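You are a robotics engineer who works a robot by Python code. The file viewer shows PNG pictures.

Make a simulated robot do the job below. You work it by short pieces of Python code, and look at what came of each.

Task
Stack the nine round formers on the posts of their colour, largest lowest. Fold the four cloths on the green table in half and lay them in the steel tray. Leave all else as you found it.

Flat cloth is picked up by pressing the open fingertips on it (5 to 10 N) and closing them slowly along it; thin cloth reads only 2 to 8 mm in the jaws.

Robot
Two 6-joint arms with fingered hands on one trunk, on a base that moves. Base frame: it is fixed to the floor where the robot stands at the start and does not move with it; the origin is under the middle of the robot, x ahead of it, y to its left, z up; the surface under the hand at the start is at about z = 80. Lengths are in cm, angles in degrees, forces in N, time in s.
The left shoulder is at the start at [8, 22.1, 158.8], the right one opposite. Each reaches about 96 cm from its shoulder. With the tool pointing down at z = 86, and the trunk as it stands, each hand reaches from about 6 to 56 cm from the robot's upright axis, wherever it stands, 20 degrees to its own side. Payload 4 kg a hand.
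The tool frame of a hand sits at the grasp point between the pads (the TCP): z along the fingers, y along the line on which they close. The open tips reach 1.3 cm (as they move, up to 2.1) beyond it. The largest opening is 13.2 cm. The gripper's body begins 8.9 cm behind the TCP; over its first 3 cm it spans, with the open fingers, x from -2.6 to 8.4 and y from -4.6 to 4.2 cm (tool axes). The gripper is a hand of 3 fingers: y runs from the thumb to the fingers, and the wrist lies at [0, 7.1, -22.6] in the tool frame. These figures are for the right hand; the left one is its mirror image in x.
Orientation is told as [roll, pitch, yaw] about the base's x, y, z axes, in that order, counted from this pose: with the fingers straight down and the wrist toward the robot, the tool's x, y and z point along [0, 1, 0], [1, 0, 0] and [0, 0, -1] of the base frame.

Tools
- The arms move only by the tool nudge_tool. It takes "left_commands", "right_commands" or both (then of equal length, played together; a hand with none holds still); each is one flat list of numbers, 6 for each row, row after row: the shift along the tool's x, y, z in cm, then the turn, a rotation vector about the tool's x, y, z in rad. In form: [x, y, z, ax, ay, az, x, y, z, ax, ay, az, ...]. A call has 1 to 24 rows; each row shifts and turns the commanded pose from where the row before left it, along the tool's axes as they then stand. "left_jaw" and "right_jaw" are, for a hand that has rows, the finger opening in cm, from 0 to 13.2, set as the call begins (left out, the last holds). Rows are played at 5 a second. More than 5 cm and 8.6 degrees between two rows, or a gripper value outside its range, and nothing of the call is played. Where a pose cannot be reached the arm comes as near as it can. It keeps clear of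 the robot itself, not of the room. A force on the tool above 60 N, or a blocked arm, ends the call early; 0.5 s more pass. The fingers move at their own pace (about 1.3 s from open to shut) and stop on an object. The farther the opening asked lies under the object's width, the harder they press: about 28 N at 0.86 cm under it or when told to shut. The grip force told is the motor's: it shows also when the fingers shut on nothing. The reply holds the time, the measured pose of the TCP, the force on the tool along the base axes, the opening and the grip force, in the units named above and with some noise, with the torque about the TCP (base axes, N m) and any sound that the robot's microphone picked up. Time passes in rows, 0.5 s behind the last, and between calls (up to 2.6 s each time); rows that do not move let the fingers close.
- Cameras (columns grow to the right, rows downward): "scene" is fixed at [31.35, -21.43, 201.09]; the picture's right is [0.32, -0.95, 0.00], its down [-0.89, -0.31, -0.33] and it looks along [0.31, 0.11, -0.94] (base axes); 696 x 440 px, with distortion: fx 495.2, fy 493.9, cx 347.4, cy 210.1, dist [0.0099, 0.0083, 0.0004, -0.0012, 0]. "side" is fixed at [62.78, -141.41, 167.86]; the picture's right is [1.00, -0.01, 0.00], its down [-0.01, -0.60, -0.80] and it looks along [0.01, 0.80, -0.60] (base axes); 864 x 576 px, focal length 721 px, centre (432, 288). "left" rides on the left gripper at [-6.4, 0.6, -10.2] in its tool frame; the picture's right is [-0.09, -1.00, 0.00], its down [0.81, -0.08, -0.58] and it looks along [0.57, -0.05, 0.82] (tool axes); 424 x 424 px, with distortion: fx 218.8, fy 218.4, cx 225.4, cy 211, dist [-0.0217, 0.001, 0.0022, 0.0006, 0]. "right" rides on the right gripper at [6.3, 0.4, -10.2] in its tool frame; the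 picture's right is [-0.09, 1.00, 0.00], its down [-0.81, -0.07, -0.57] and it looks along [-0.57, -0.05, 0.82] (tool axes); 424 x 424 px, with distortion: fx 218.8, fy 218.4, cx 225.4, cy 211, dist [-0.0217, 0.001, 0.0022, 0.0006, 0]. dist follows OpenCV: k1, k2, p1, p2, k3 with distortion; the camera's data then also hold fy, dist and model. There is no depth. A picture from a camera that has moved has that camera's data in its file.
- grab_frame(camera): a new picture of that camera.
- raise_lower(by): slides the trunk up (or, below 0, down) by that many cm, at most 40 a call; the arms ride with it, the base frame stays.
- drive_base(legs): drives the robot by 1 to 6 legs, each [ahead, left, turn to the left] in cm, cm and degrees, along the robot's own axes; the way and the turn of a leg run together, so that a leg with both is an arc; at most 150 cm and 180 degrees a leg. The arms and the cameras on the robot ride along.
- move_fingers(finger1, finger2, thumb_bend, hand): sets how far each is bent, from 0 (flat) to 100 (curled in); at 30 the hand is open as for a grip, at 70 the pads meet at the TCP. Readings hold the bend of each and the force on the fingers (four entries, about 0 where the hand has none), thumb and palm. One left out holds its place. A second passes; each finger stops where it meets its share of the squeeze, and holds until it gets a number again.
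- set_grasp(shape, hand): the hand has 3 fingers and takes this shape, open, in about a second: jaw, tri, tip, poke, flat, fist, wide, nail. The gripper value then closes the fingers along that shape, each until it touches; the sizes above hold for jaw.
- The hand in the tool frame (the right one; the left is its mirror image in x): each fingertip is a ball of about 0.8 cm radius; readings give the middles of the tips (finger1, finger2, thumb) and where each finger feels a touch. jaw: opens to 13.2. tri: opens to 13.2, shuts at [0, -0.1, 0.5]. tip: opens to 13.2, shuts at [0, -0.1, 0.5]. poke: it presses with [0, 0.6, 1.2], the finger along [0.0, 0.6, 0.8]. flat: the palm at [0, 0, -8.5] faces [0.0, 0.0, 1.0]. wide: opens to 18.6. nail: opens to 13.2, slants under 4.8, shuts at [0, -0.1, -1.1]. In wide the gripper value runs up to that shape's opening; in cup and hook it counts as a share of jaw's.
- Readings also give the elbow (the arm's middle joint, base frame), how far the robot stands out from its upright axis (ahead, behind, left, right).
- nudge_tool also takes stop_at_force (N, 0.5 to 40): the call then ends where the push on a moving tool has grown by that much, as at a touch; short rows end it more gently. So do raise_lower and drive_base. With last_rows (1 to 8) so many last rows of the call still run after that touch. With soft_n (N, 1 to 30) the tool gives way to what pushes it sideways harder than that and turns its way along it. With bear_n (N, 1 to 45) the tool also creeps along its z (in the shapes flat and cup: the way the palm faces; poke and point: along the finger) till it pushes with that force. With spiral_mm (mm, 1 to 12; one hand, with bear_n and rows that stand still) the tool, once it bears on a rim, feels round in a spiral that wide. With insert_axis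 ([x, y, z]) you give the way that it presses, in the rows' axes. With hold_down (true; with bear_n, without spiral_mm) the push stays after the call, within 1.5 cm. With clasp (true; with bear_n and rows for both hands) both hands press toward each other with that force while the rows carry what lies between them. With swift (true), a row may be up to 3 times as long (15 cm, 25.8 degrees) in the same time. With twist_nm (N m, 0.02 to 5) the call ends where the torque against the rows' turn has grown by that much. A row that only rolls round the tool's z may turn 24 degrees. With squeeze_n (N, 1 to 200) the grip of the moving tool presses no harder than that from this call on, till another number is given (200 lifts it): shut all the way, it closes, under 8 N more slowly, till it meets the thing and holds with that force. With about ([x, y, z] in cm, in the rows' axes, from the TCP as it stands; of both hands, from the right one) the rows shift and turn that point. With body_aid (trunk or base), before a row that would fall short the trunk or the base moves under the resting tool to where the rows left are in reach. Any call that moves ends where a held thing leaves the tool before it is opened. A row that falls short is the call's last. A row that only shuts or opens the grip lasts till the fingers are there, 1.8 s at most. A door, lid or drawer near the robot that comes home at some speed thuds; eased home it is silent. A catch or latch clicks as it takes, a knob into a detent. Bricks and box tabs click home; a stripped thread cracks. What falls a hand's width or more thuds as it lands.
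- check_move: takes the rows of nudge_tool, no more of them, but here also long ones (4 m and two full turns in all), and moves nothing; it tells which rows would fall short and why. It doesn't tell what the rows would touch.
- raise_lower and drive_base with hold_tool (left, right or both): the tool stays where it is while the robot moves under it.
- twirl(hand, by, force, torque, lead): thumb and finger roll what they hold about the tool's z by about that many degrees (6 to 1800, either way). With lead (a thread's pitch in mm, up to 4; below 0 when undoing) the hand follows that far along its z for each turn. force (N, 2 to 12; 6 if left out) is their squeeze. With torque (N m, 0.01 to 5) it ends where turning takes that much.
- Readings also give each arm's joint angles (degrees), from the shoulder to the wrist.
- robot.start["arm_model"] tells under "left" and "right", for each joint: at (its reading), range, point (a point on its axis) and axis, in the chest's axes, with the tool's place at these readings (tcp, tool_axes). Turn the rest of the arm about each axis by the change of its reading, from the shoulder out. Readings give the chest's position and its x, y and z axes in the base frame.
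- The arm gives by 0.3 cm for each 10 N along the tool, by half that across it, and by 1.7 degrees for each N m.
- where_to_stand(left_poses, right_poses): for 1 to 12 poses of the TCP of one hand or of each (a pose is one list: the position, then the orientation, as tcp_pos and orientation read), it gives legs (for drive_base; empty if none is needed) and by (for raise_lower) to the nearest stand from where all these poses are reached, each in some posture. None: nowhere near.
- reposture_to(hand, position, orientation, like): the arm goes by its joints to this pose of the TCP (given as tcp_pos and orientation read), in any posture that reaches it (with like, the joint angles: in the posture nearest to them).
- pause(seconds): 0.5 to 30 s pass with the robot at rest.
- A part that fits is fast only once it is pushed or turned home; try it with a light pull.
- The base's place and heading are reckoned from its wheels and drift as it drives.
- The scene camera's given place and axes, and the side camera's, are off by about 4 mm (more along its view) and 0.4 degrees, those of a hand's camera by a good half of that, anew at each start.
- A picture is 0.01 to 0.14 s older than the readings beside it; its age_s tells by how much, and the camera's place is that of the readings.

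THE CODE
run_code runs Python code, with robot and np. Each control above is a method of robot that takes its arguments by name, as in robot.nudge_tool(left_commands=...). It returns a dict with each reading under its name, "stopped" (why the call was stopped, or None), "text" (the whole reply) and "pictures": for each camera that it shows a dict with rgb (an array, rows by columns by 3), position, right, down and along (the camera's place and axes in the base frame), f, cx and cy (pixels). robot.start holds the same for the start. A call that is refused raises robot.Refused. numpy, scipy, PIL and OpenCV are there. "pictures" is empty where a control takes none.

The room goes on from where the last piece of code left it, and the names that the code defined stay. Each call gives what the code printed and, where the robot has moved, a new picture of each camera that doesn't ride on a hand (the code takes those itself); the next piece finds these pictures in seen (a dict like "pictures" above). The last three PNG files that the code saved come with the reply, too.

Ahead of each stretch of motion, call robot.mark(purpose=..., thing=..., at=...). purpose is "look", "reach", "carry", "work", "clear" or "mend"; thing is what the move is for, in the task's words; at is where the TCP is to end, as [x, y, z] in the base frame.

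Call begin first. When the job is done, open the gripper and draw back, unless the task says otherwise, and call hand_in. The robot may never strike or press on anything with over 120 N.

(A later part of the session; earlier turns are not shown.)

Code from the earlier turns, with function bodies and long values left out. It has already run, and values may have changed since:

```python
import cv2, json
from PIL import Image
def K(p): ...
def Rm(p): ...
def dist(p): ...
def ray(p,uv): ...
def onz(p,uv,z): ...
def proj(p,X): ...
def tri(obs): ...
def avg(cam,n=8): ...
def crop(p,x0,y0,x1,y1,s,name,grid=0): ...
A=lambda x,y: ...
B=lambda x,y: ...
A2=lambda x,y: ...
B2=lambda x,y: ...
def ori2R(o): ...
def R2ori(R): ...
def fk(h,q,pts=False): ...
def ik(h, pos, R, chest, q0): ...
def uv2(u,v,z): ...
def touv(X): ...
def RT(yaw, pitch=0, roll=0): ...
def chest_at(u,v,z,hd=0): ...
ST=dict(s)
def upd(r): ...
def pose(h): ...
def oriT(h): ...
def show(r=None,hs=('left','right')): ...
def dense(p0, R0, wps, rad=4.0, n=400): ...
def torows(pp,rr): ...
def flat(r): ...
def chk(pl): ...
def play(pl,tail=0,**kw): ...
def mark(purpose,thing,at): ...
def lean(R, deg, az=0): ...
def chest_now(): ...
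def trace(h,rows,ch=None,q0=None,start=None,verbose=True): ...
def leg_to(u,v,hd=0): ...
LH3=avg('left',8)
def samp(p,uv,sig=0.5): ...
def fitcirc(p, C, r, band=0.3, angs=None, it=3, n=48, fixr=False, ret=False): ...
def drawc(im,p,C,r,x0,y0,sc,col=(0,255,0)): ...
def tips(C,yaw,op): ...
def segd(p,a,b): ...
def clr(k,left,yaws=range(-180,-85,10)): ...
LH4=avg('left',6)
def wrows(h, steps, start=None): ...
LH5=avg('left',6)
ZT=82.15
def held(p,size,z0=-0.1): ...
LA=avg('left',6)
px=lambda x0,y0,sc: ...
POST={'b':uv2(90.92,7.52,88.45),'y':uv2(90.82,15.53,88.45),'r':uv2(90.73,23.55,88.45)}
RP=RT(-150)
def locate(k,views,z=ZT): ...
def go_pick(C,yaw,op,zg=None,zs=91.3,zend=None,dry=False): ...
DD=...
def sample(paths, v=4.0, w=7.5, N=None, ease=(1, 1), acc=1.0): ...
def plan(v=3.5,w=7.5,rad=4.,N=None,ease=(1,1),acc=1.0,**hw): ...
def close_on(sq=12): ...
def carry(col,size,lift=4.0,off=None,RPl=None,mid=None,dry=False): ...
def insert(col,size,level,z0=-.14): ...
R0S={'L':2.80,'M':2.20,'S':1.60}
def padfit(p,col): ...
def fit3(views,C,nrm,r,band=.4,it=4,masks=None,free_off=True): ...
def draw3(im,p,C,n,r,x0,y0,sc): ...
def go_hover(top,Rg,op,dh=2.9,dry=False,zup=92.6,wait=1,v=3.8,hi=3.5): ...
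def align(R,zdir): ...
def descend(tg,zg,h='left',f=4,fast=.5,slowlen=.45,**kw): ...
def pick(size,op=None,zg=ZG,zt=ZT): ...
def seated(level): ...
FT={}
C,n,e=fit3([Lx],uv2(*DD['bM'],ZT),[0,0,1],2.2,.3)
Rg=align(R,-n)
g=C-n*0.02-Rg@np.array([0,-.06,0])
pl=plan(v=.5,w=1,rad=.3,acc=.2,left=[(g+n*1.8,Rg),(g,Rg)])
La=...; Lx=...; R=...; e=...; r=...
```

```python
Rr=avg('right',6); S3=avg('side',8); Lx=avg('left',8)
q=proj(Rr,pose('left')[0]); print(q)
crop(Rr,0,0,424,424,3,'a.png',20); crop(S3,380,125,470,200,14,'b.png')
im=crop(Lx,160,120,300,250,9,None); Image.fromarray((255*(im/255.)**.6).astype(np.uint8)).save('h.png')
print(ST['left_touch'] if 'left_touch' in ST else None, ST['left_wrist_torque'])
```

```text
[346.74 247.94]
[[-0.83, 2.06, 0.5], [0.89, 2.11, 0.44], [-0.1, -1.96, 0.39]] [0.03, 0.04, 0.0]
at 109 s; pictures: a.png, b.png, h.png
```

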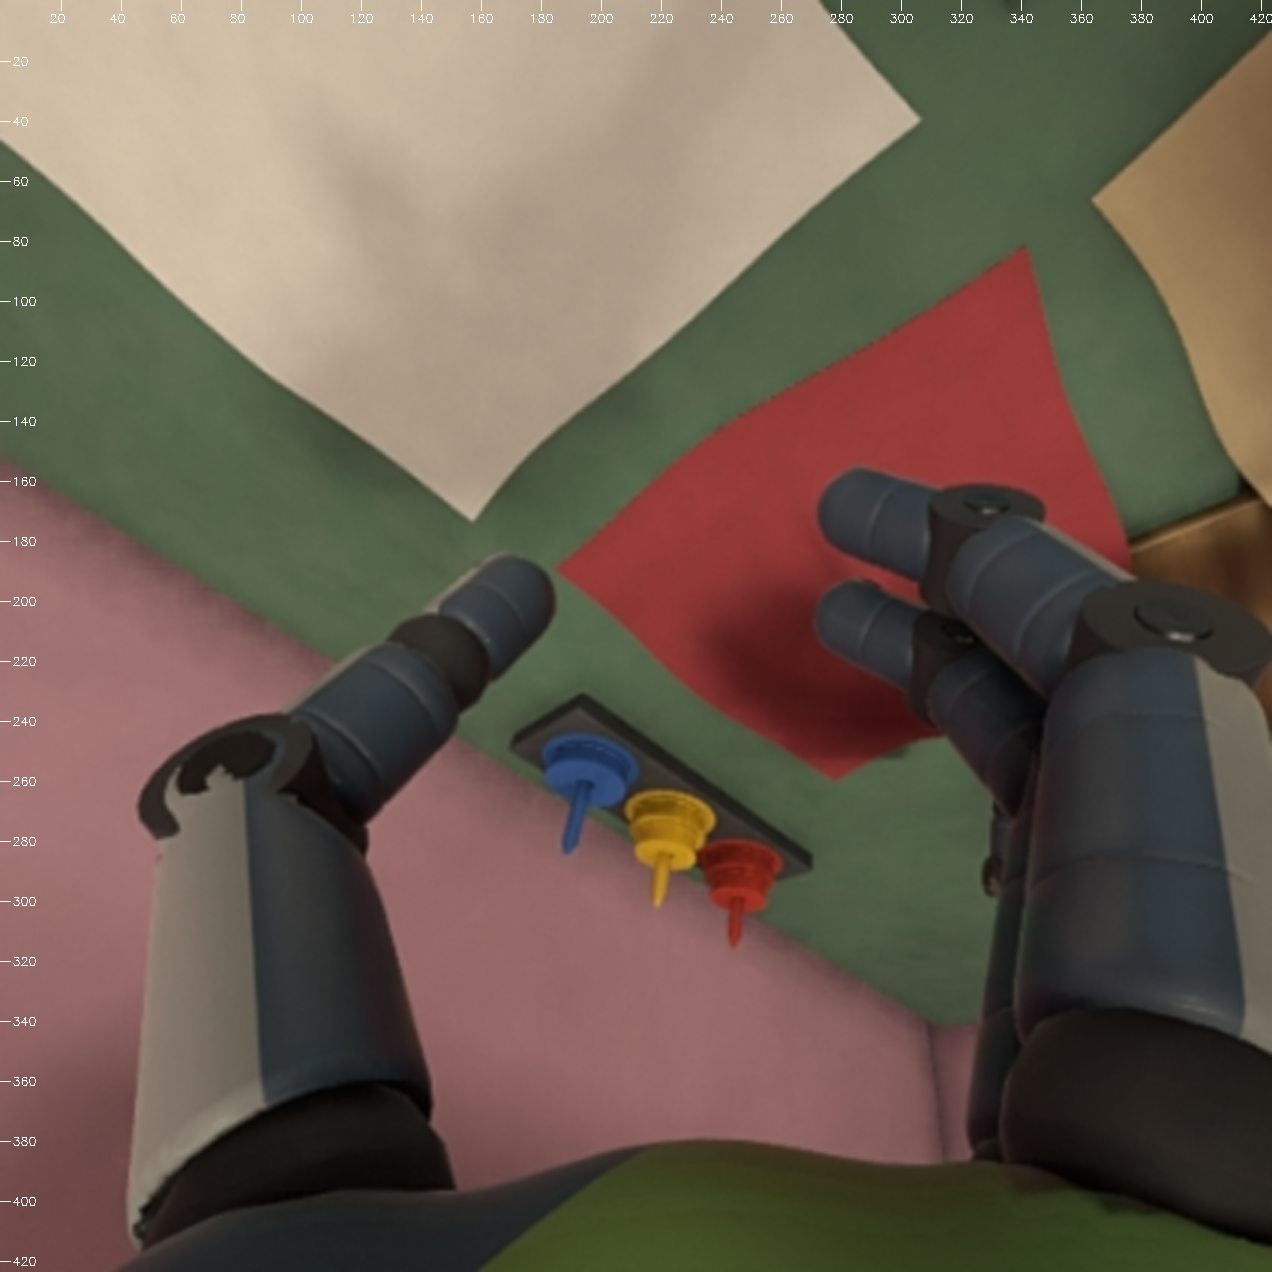

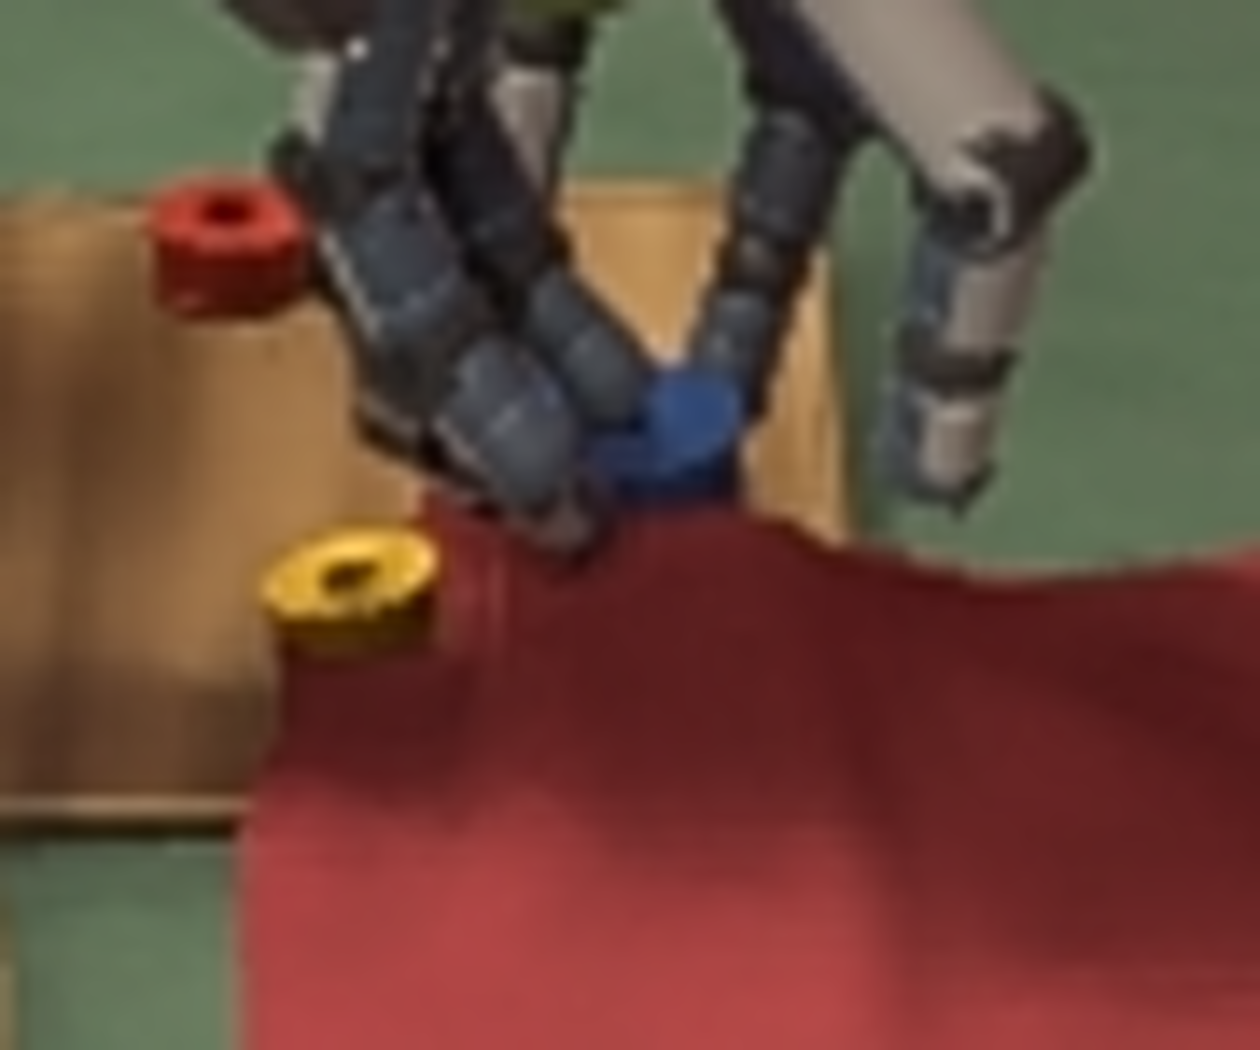

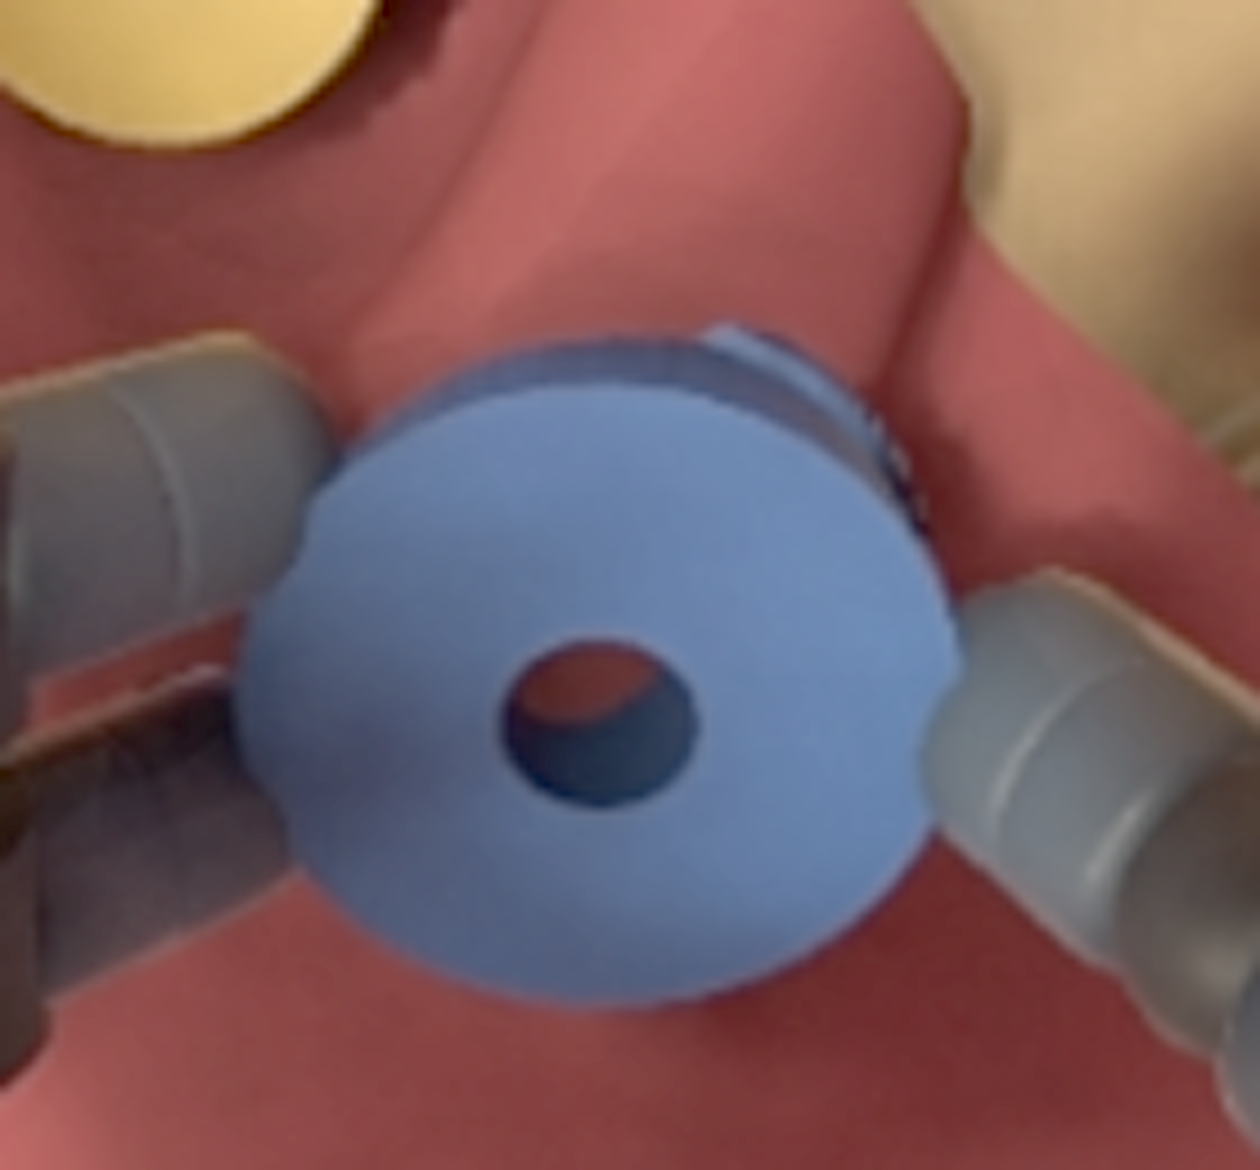

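```python
pL,RL=pose('left')
RL2=lean(RT(-165),20,az=-90)
pl=plan(v=2.5,w=4,left=[(pL+[0,0,-.3],RL2)],right=[(uv2(65,3,88),RT(172)),(uv2(65,6,83.4),RT(175))])
chk(pl)
for h in pl: trace(h,pl[h])
S2=avg('scene',4); im=crop(S2,170,130,340,270,8,None)
for P in[(62.7,4.8),(62.7,7.2),(67.4,6)]:
    q=proj(S2,uv2(P[0]+.3,P[1],80)); cv2.circle(im,(int((q[0]-170)*8),int((q[1]-130)*8)),10,(0,255,0),1)
Image.fromarray(im).save('a.png')
```

```text
14 rows: every row is in reach
left fingertips at the last pose, as now bent (base frame): [[59.6, 22.9, 84.7], [60.3, 20.7, 85.5], [64.8, 23.7, 84.8]]
right fingertips at the last pose, as now bent (base frame): [[60.6, 12.3, 82.9], [60.5, 14.7, 82.9], [67.3, 13.7, 83.0]]
left min [ -21.   -1.  114.  -35.  -93. -153.] max [  -5.    4.  119.    3.  -78. -130.] end [  -5.   -1.  118.    3.  -78. -153.] maxstep 4.0 err 0.0
right min [ -37.    7.  101.  -39. -102. -144.] max [ -26.   11.  131.  -26.  -81. -135.] end [ -37.   11.  101.  -26.  -81. -141.] maxstep 3.0 err 0.0
at 109 s; pictures: scene, side, a.png
```

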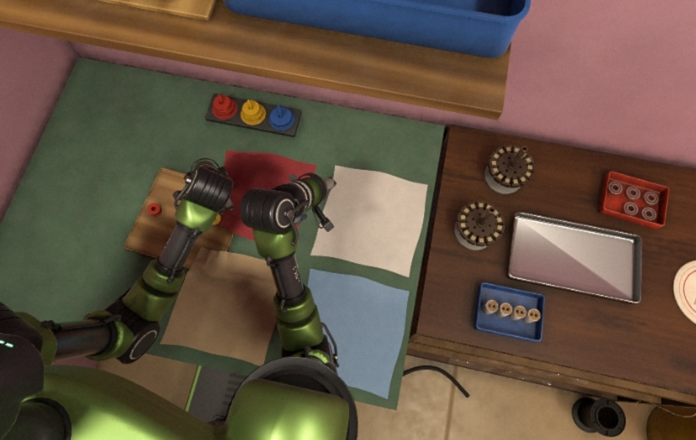

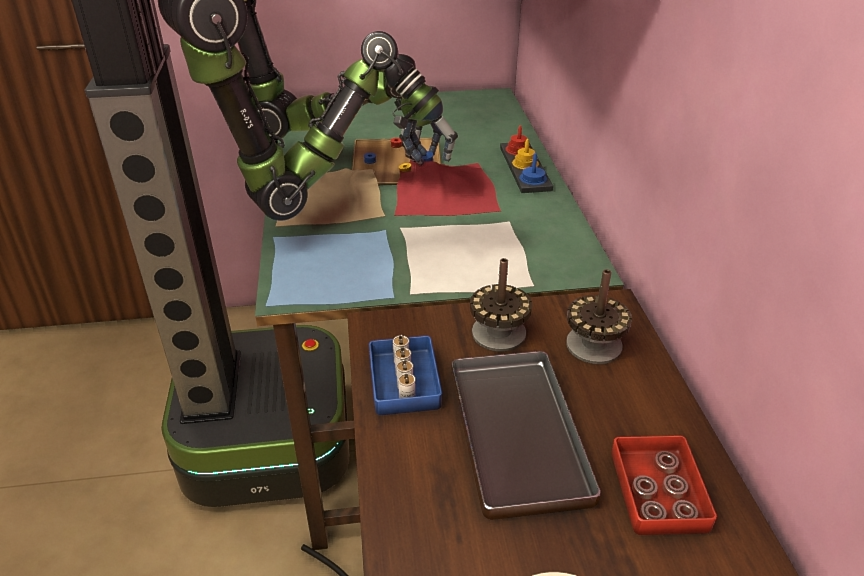

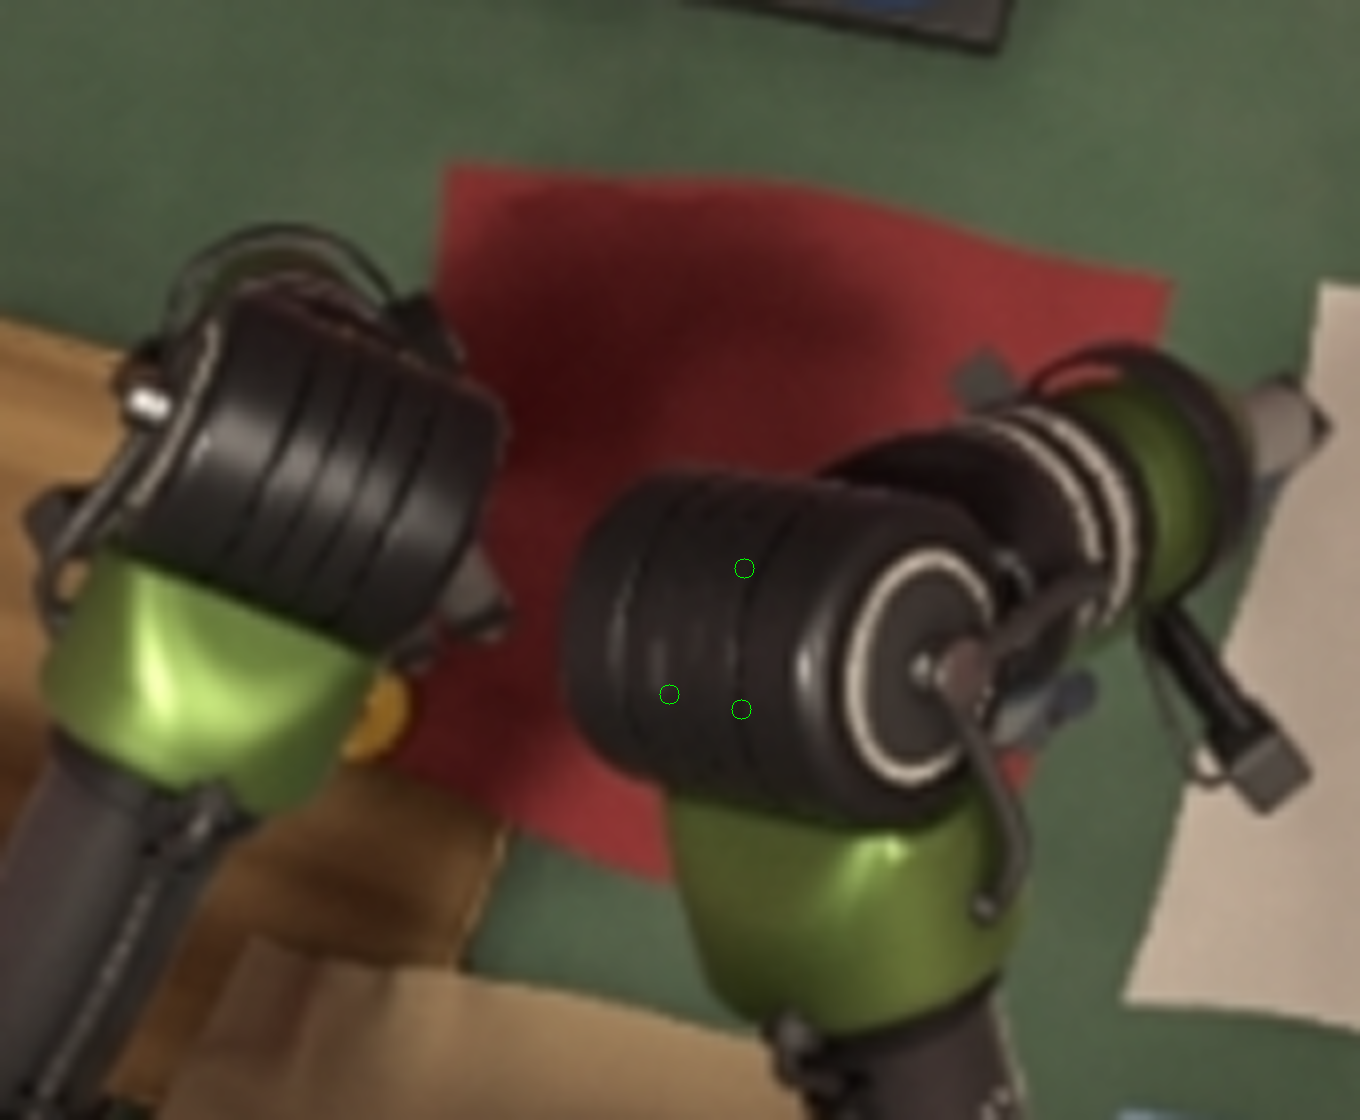

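```python
mark('mend','red cloth',uv2(65,6,81.5))
r=play(pl,right_jaw=3.0); show(r)
Rr=avg('right',4); Lx=avg('left',4)
Image.fromarray(np.hstack([crop(Lx,0,0,424,424,2,None),crop(Rr,0,0,424,424,2,None)])).save('h.png')
```

```text
t=112.1 left uv [64.55 15.48 85.4 ] ori [  19.5   -4.8 -165.6] F [-0.7, 0.0, -0.2] w 3.67 grip 11.8 ff [5.4, 6.4, 0.0, 0.0, 11.4, 0.0] tips [[-1.19, 2.51, 0.53], [1.15, 2.59, 0.5], [0.04, -2.67, 0.31]] q [-5.2, -1.9, 0.0, 118.8, 3.0, -77.5, -152.6]
t=112.1 right uv [64.98  6.03 83.35] ori [  0.2   0.2 175. ] F [-1.1, -3.0, 1.8] w 2.99 grip 0.1 ff [0.1, 0.0, 0.0, 0.0, 0.2, 0.1] tips [[1.18, 2.27, 0.51], [-1.18, 2.31, 0.52], [-0.04, -2.37, 0.44]] q [-37.1, 10.4, 0.0, 101.8, -26.4, -81.2, -140.7]
at 112 s; pictures: scene, side, h.png
```

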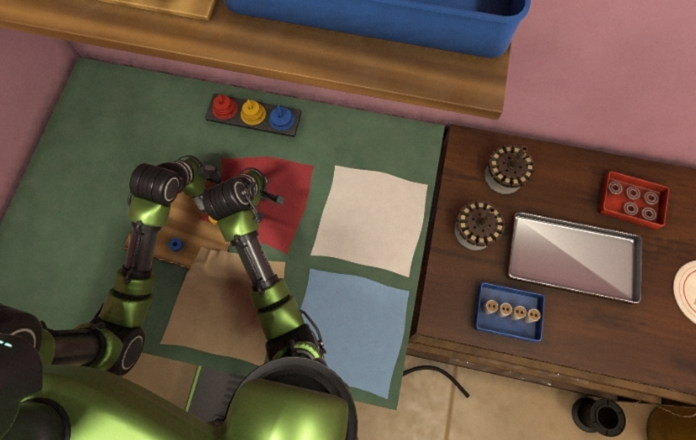

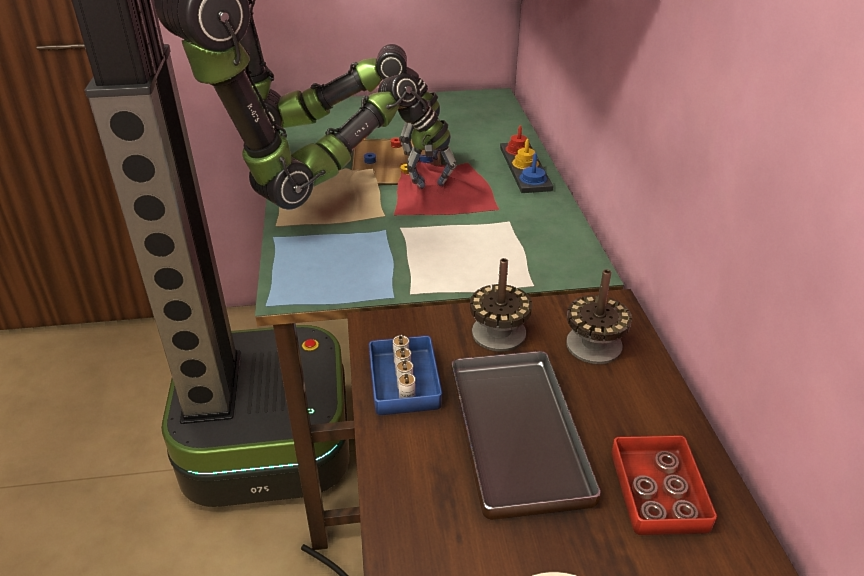

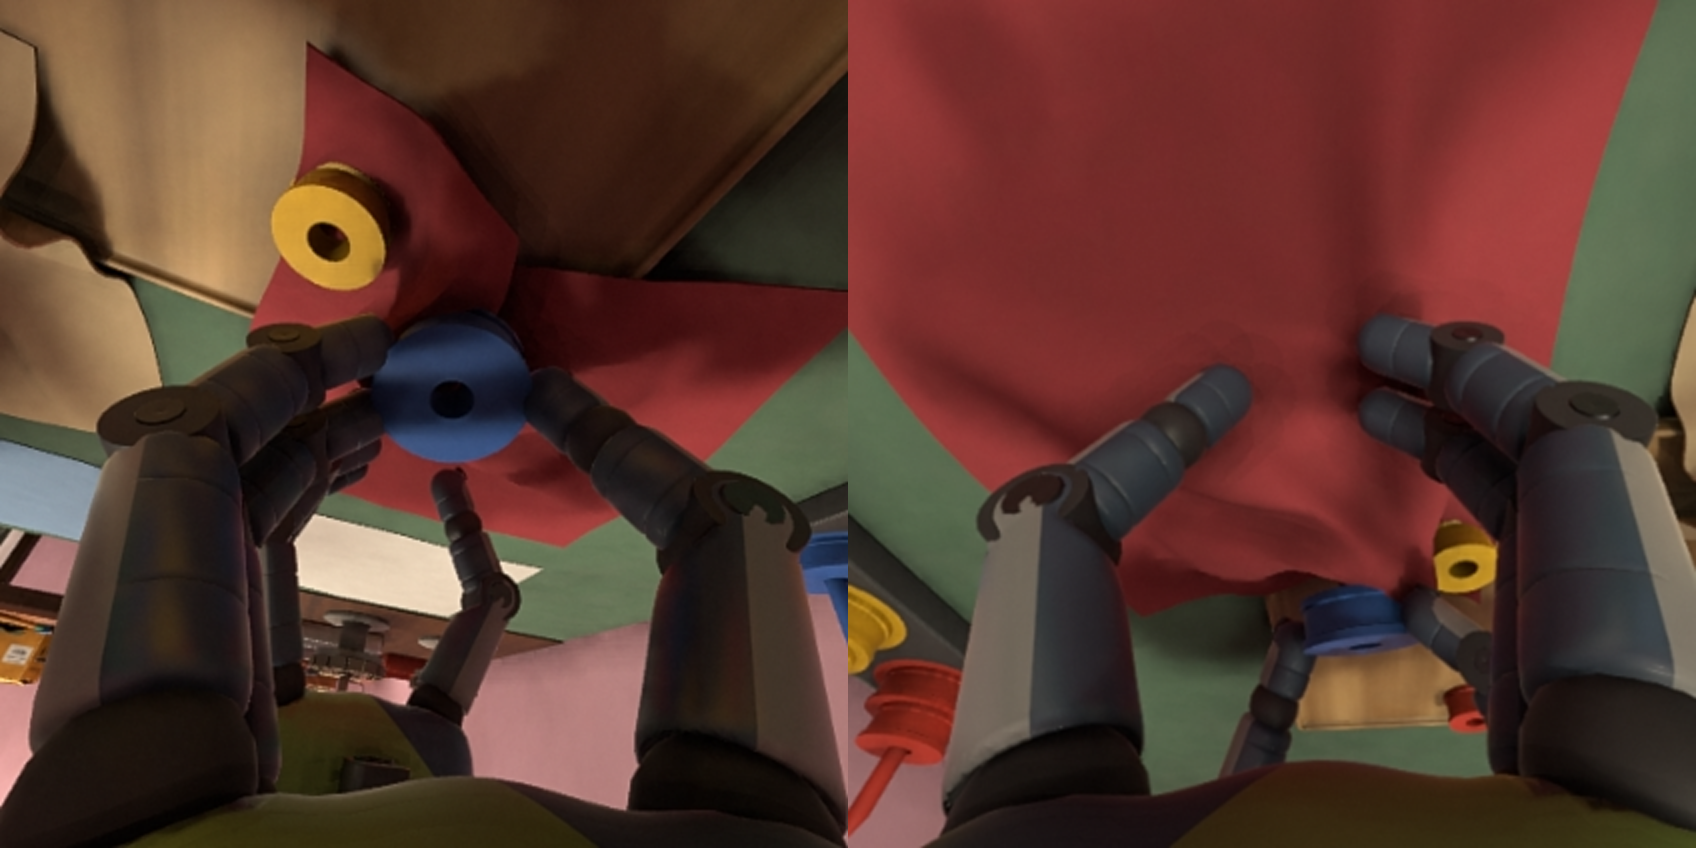

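```python
r=play({'right':wrows('right',[[0,0,-.45]]*3+[[0,0,-.2]]*5)},stop_at_force=4); show(r,['right'])
r=play({'right':np.zeros((4,6))},bear_n=10,hold_down=True); show(r); print([l for l in r['text'].split('\n') if ':' not in l[:24] or 'hold' in l])
Rr=avg('right',4); Lx=avg('left',4)
crop(Rr,150,230,350,370,7,'a.png')
Image.fromarray(np.hstack([crop(Lx,0,0,424,424,2,None),crop(Rr,0,0,424,424,2,None)])).save('h.png')
```

```text
STOPPED: stopped in row 8 (right hand): the force on the tool changed by as much as was asked; the commanded pose now lies on the row's line, as far along as the tool got
t=114.5 right uv [65.03  6.05 81.5 ] ori [  0.1   0.2 175. ] F [-0.7, -0.7, -0.7] w 3.09 grip 0.1 ff [0.0, 0.0, 0.0, 0.0, 0.1, 0.1] tips [[1.18, 2.27, 0.51], [-1.18, 2.31, 0.52], [-0.04, -2.37, 0.44]] q [-37.1, 9.7, 0.0, 99.5, -26.6, -78.6, -139.4]
t=116.1 left uv [64.49 15.47 85.44] ori [  19.5   -4.7 -165.5] F [-0.4, -0.4, 0.0] w 3.67 grip 12.2 ff [5.4, 6.3, 0.0, 0.1, 11.4, 0.1] tips [[-1.19, 2.51, 0.53], [1.15, 2.59, 0.5], [0.04, -2.67, 0.31]] q [-5.2, -1.9, 0.0, 118.7, 3.0, -77.5, -152.6]
t=116.1 right uv [64.89  6.06 81.4 ] ori [  0.    0.1 175. ] F [-3.7, -0.6, 8.7] w 2.89 grip 2.3 ff [0.1, 0.0, 0.0, 0.1, 0.0, 0.0] tips [[1.24, 2.24, 0.42], [-1.18, 2.05, 0.46], [0.03, -1.83, 0.29]] q [-37.0, 9.7, 0.0, 99.2, -26.3, -78.4, -139.3]
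['right_still pressing with: 10', "right joints allow a turn about the tool's z of: [60.0, -30.0]", 'trunk travel left (down, up): [-58.1, 25.9]']
at 116 s; pictures: scene, side, a.png, h.png
```

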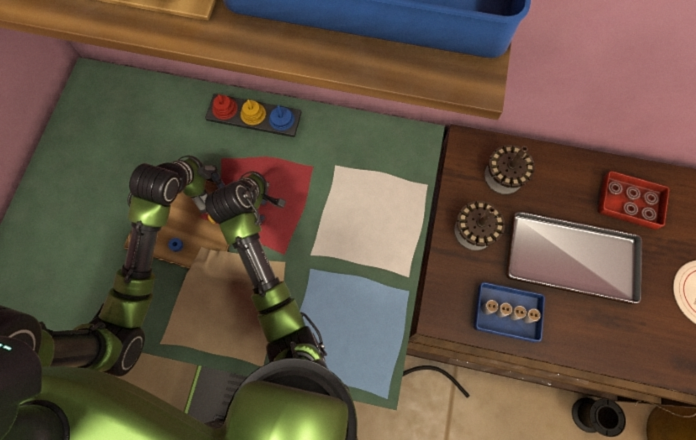

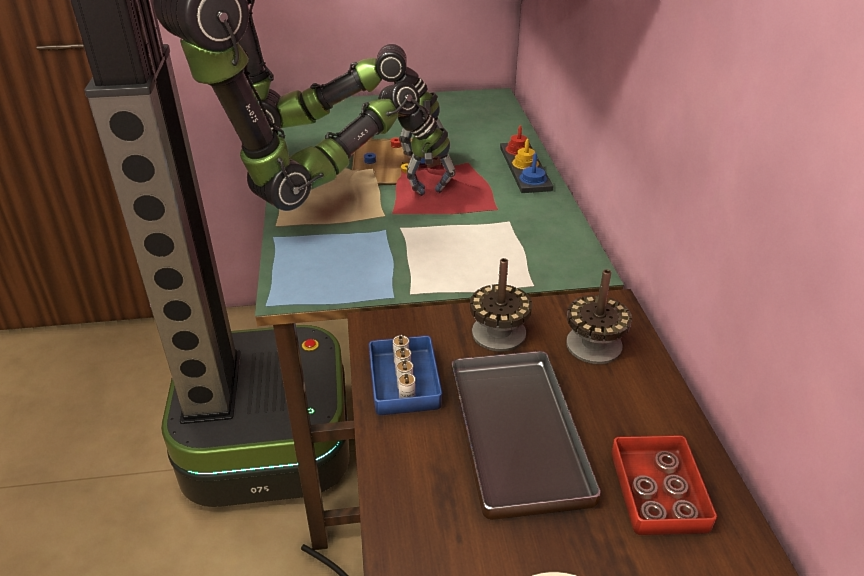

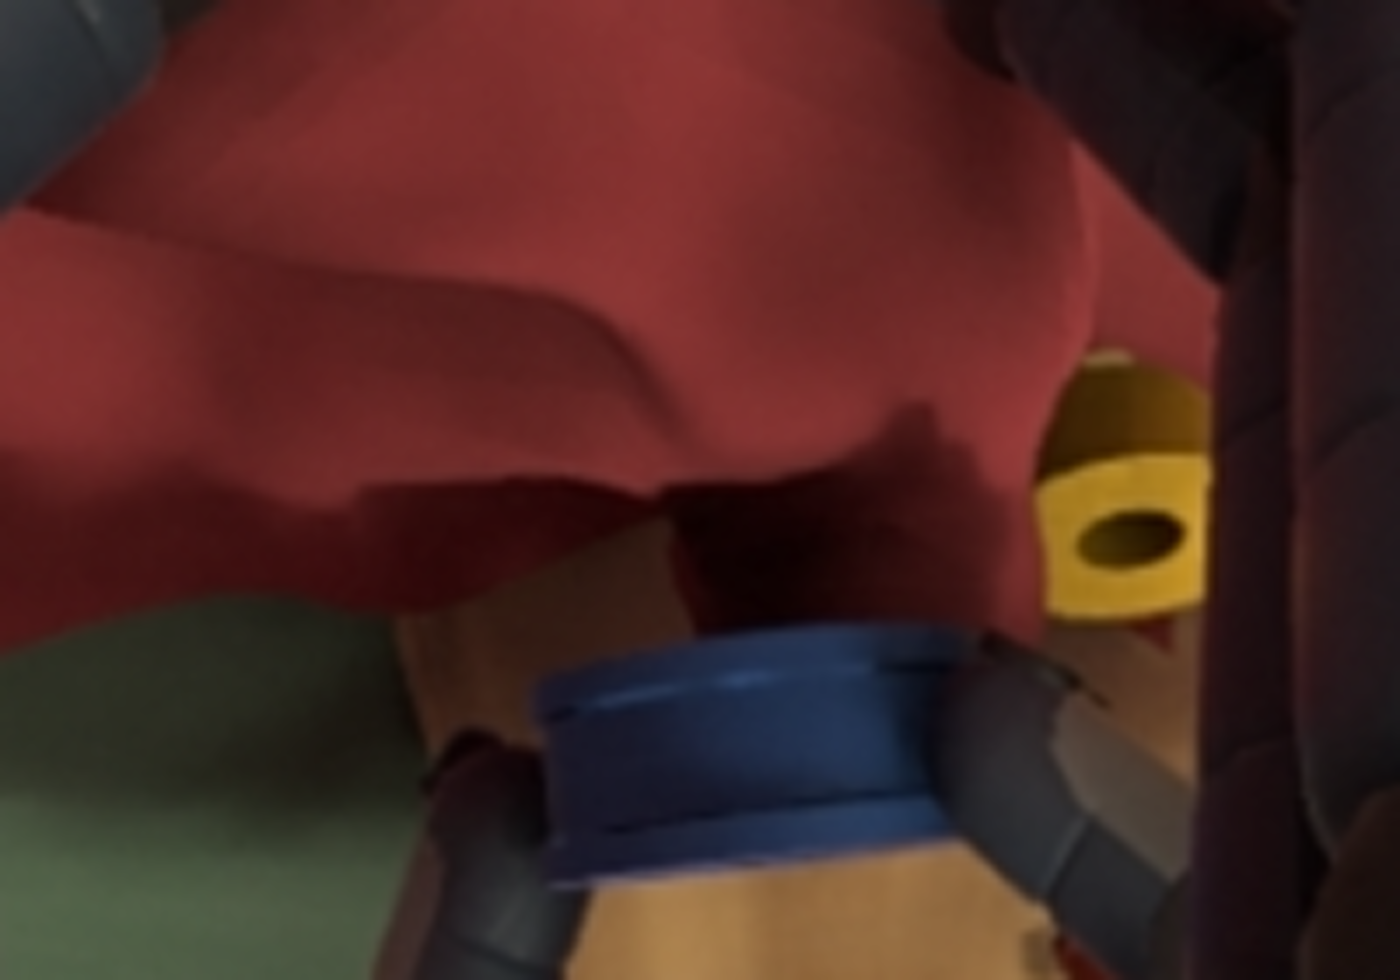

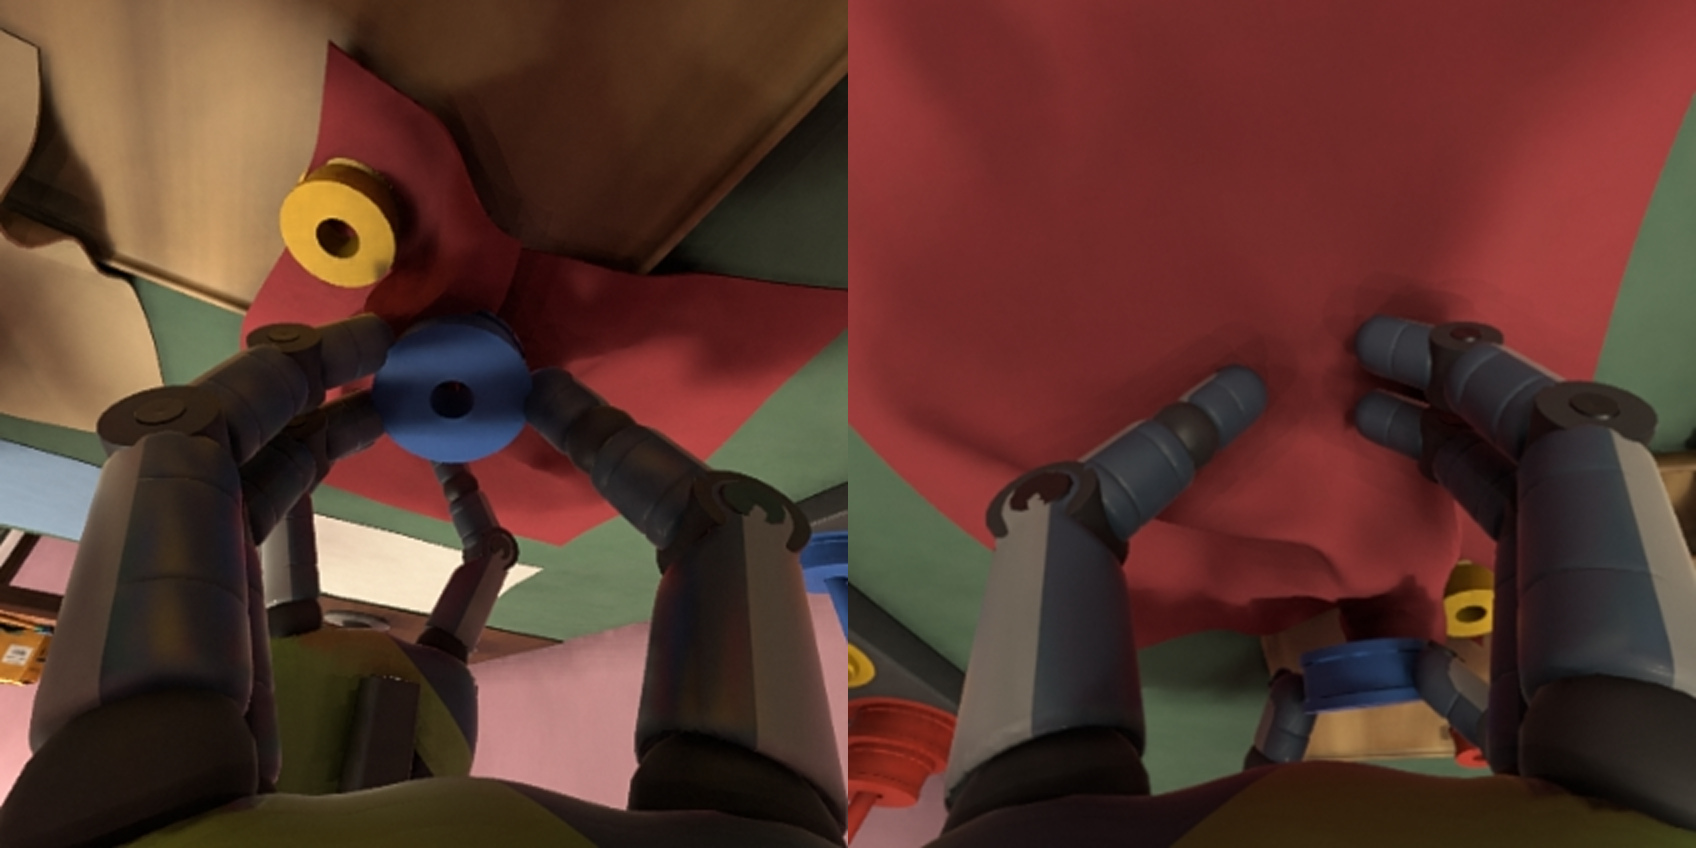

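```python
mark('mend','middle blue former',pose('left')[0]+uv2(0.5,2.0,3.5))
r=play({'left':wrows('left',[uv2(0.06,.25,.42)]*8)},stop_at_force=6); show(r); print(ST.get('left_touch'))
Rr=avg('right',4); Lx=avg('left',4)
crop(Rr,150,230,350,390,7,'a.png')
Image.fromarray(np.hstack([crop(Lx,0,0,424,424,2,None),crop(Rr,0,0,424,424,2,None)])).save('h.png')
```

```text
t=118.4 left uv [65.06 17.46 88.78] ori [  19.5   -4.7 -165.6] F [-0.5, -0.1, -0.3] w 3.67 grip 11.7 ff [5.5, 6.4, 0.1, 0.1, 11.4, 0.1] tips [[-1.19, 2.51, 0.53], [1.15, 2.59, 0.5], [0.04, -2.67, 0.31]] q [-1.9, 0.9, 0.0, 121.7, 5.0, -83.4, -155.1]
t=118.4 right uv [64.96  6.07 81.44] ori [ -0.1   0.  175. ] F [-2.9, -1.2, 9.7] w 2.73 grip 0.3 ff [0.0, 0.0, 0.0, 0.0, 0.0, 0.0] tips [[1.29, 2.27, 0.5], [-1.22, 2.12, 0.52], [-0.05, -1.99, 0.27]] q [-36.8, 9.8, 0.0, 99.2, -26.1, -78.4, -139.4]
[[-0.83, 1.99, 0.6], [0.89, 2.07, 0.48], [-0.02, -2.05, 0.49]]
at 118 s; pictures: scene, side, a.png, h.png
```

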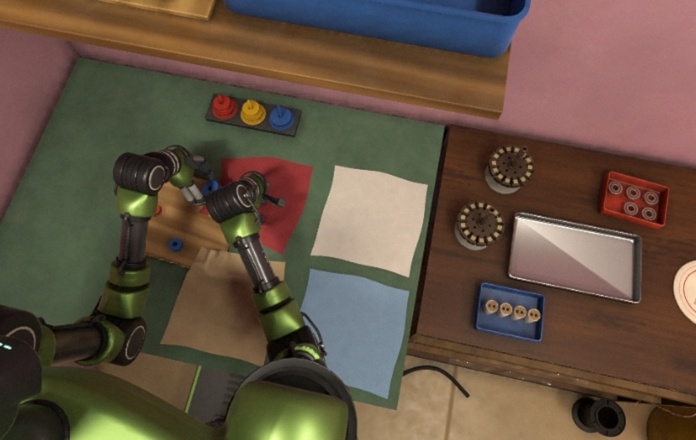

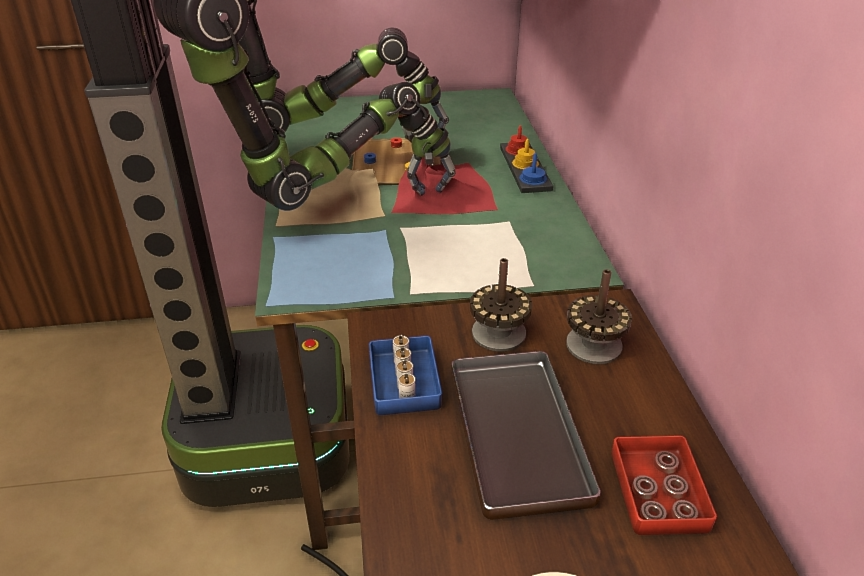

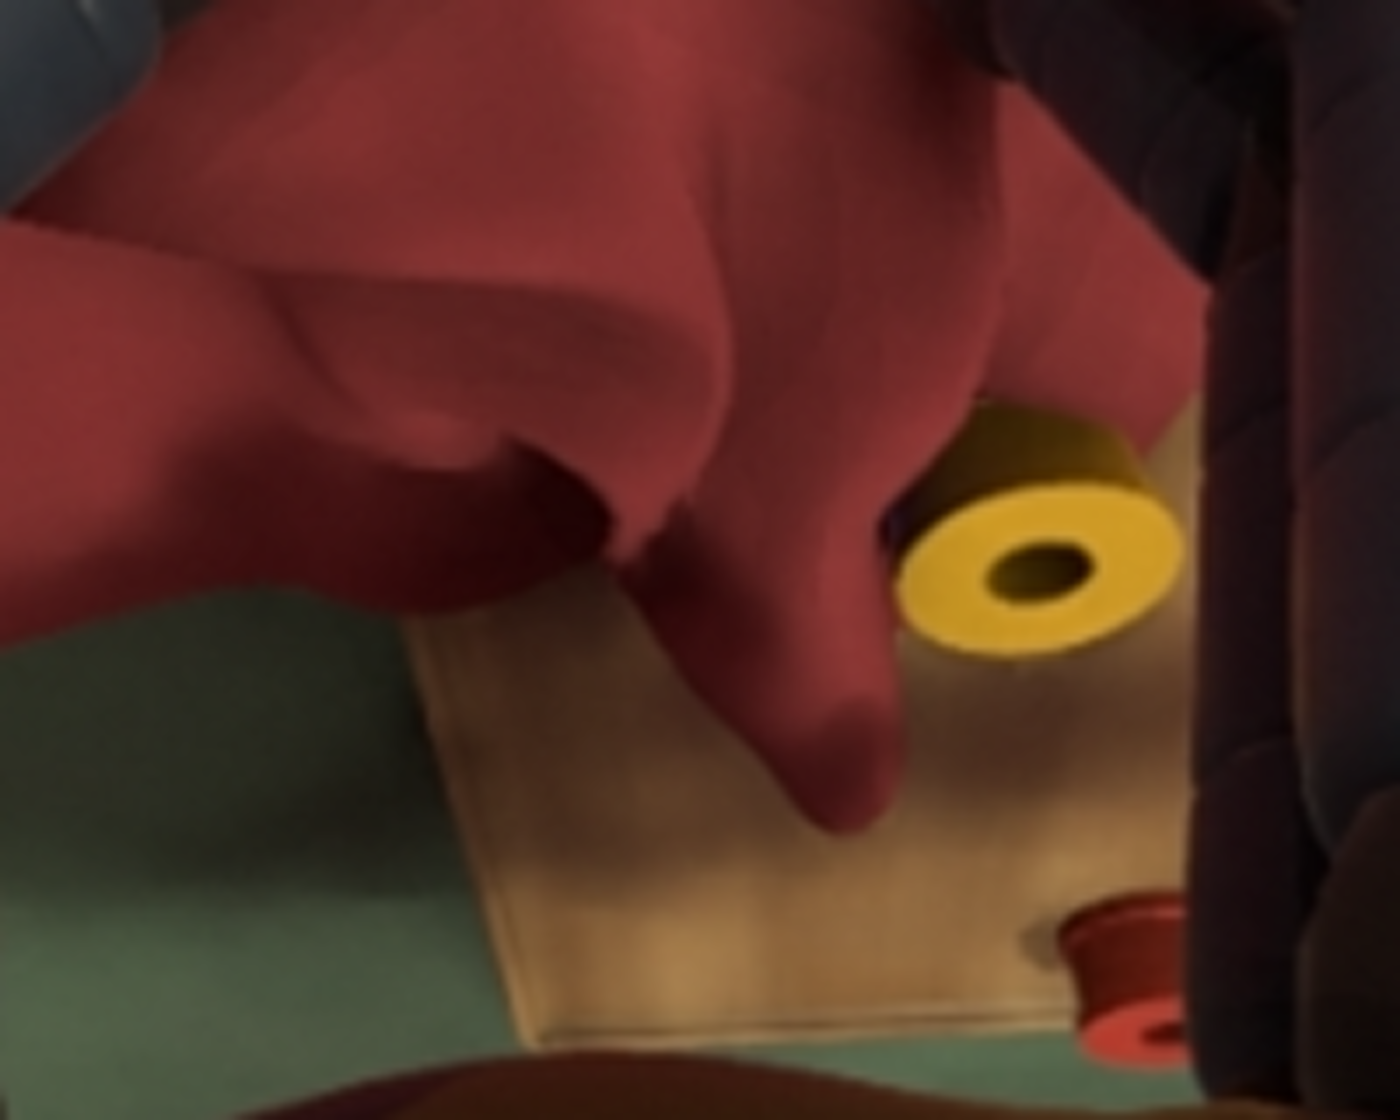

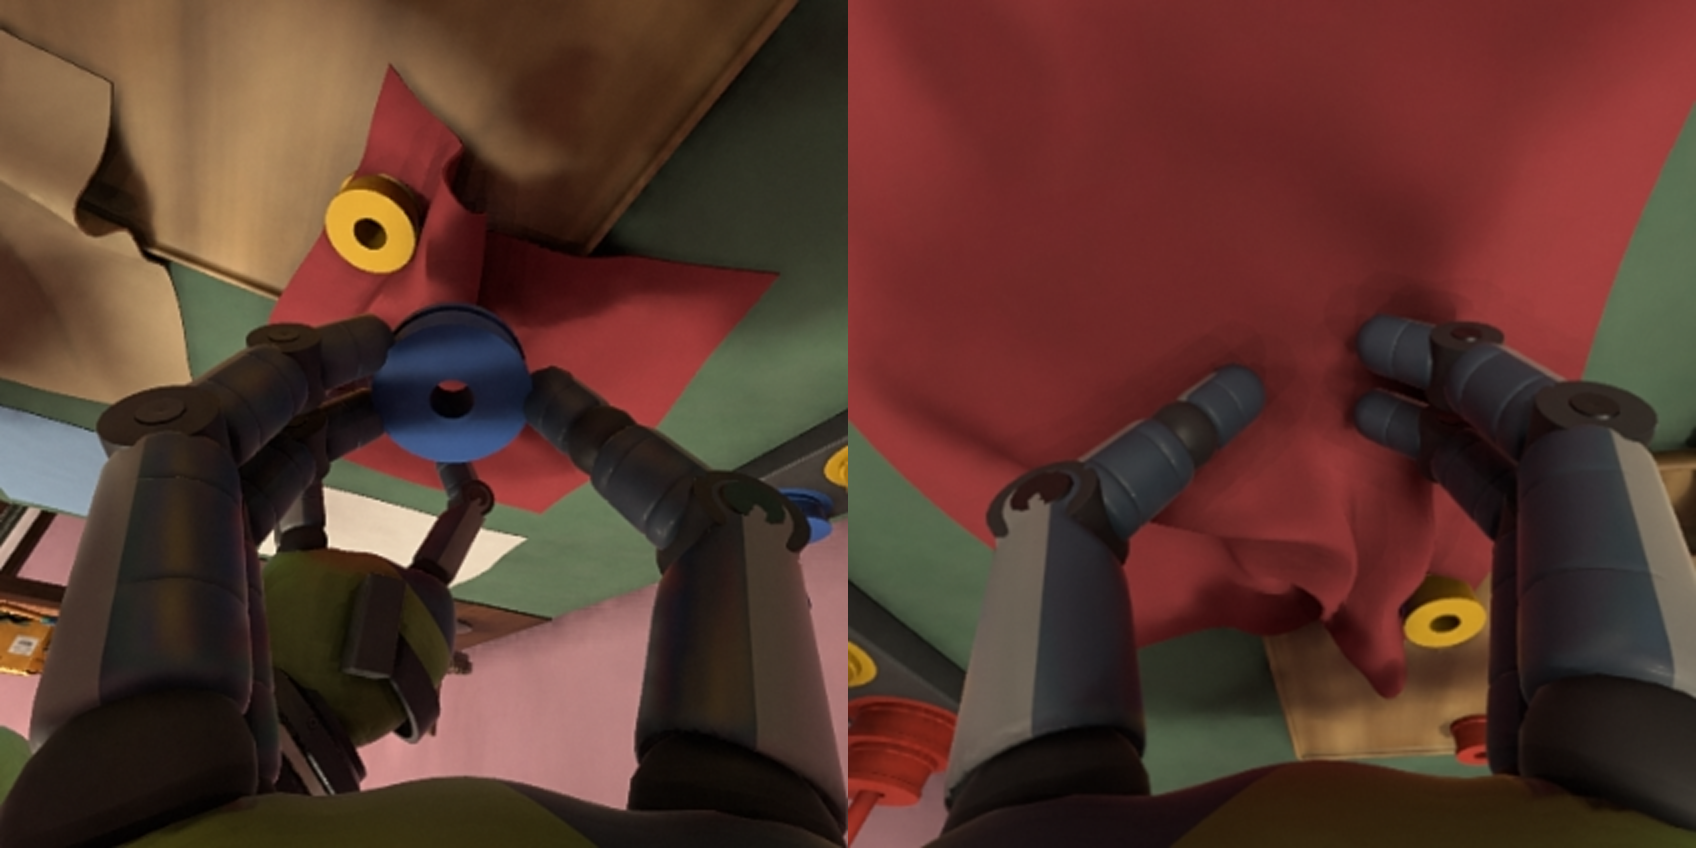

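```python
pL,RL=pose('left'); pR,RR=pose('right')
tg=POST['b']-RP@np.array([.05,-.12,0]); hov=np.array([tg[0],tg[1],90.7])
mark('carry','middle blue former',[tg[0],tg[1],84.8])
pl=plan(v=3,left=[(uv2(68,18,92.6),lean(RT(-162),16,az=-90),3),(uv2(82,12.5,92.7),RP,5),(hov+[0,0,1.4],RP,1.2),(hov,RP)],right=[(pR+[0,0,5],RR,3),(uv2(65,-13,89),RT(170))])
for h in pl: trace(h,pl[h])
rr=chk(pl)
if 'every row' in rr['text']:
    r=play(pl); show(r)
    Lx=avg('left',4); p,R=pose('left'); C2,n2,e=fit3([Lx],p,[0,0,1],2.2,.3); print(R.T@(C2-p),R.T@n2,e)
    crop(Lx,60,60,400,300,4,'h.png',20)
```

```text
left min [ -18.    2.   50.  -30.  -91. -155.] max [  -2.   50.  121.    4.  -73. -130.] end [ -18.   49.   50.  -30.  -73. -130.] maxstep 8.0 err 0.0
right min [ -37.    3.   99.  -26.  -87. -161.] max [ -13.   11.  121.  -15.  -79. -140.] end [ -13.    3.  121.  -15.  -87. -161.] maxstep 3.0 err 0.0
15 rows: every row is in reach
left fingertips at the last pose, as now bent (base frame): [[86.6, 17.5, 90.2], [87.9, 15.5, 90.2], [91.4, 19.7, 90.4]]
right fingertips at the last pose, as now bent (base frame): [[63.9, -6.5, 88.1], [64.1, -4.1, 88.1], [68.1, -5.5, 88.3]]
t=122.7 left uv [90.81  7.54 90.68] ori [   0.    -0.1 -149.8] F [0.4, 0.0, -1.1] w 3.67 grip 11.8 ff [5.4, 6.4, 0.0, 0.0, 11.2, 0.0] tips [[-1.19, 2.51, 0.53], [1.15, 2.59, 0.5], [0.04, -2.67, 0.31]] q [-18.6, 48.5, 0.0, 52.3, -29.9, -73.9, -130.2]
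t=122.7 right uv [ 65.02 -13.14  88.54] ori [  0.2   0.2 170. ] F [0.4, 0.4, -0.4] w 3.07 grip 0.0 ff [0.0, 0.0, 0.0, 0.0, 0.1, 0.0] tips [[1.27, 2.22, 0.46], [-1.26, 2.23, 0.49], [0.0, -2.33, 0.37]] q [-12.7, 1.8, 0.0, 121.9, -14.9, -85.9, -160.9]
[ 0.04 -0.12  0.02] [-0.02  0.01 -1.  ] 0.008380523900839432
at 123 s; pictures: scene, side, h.png
```

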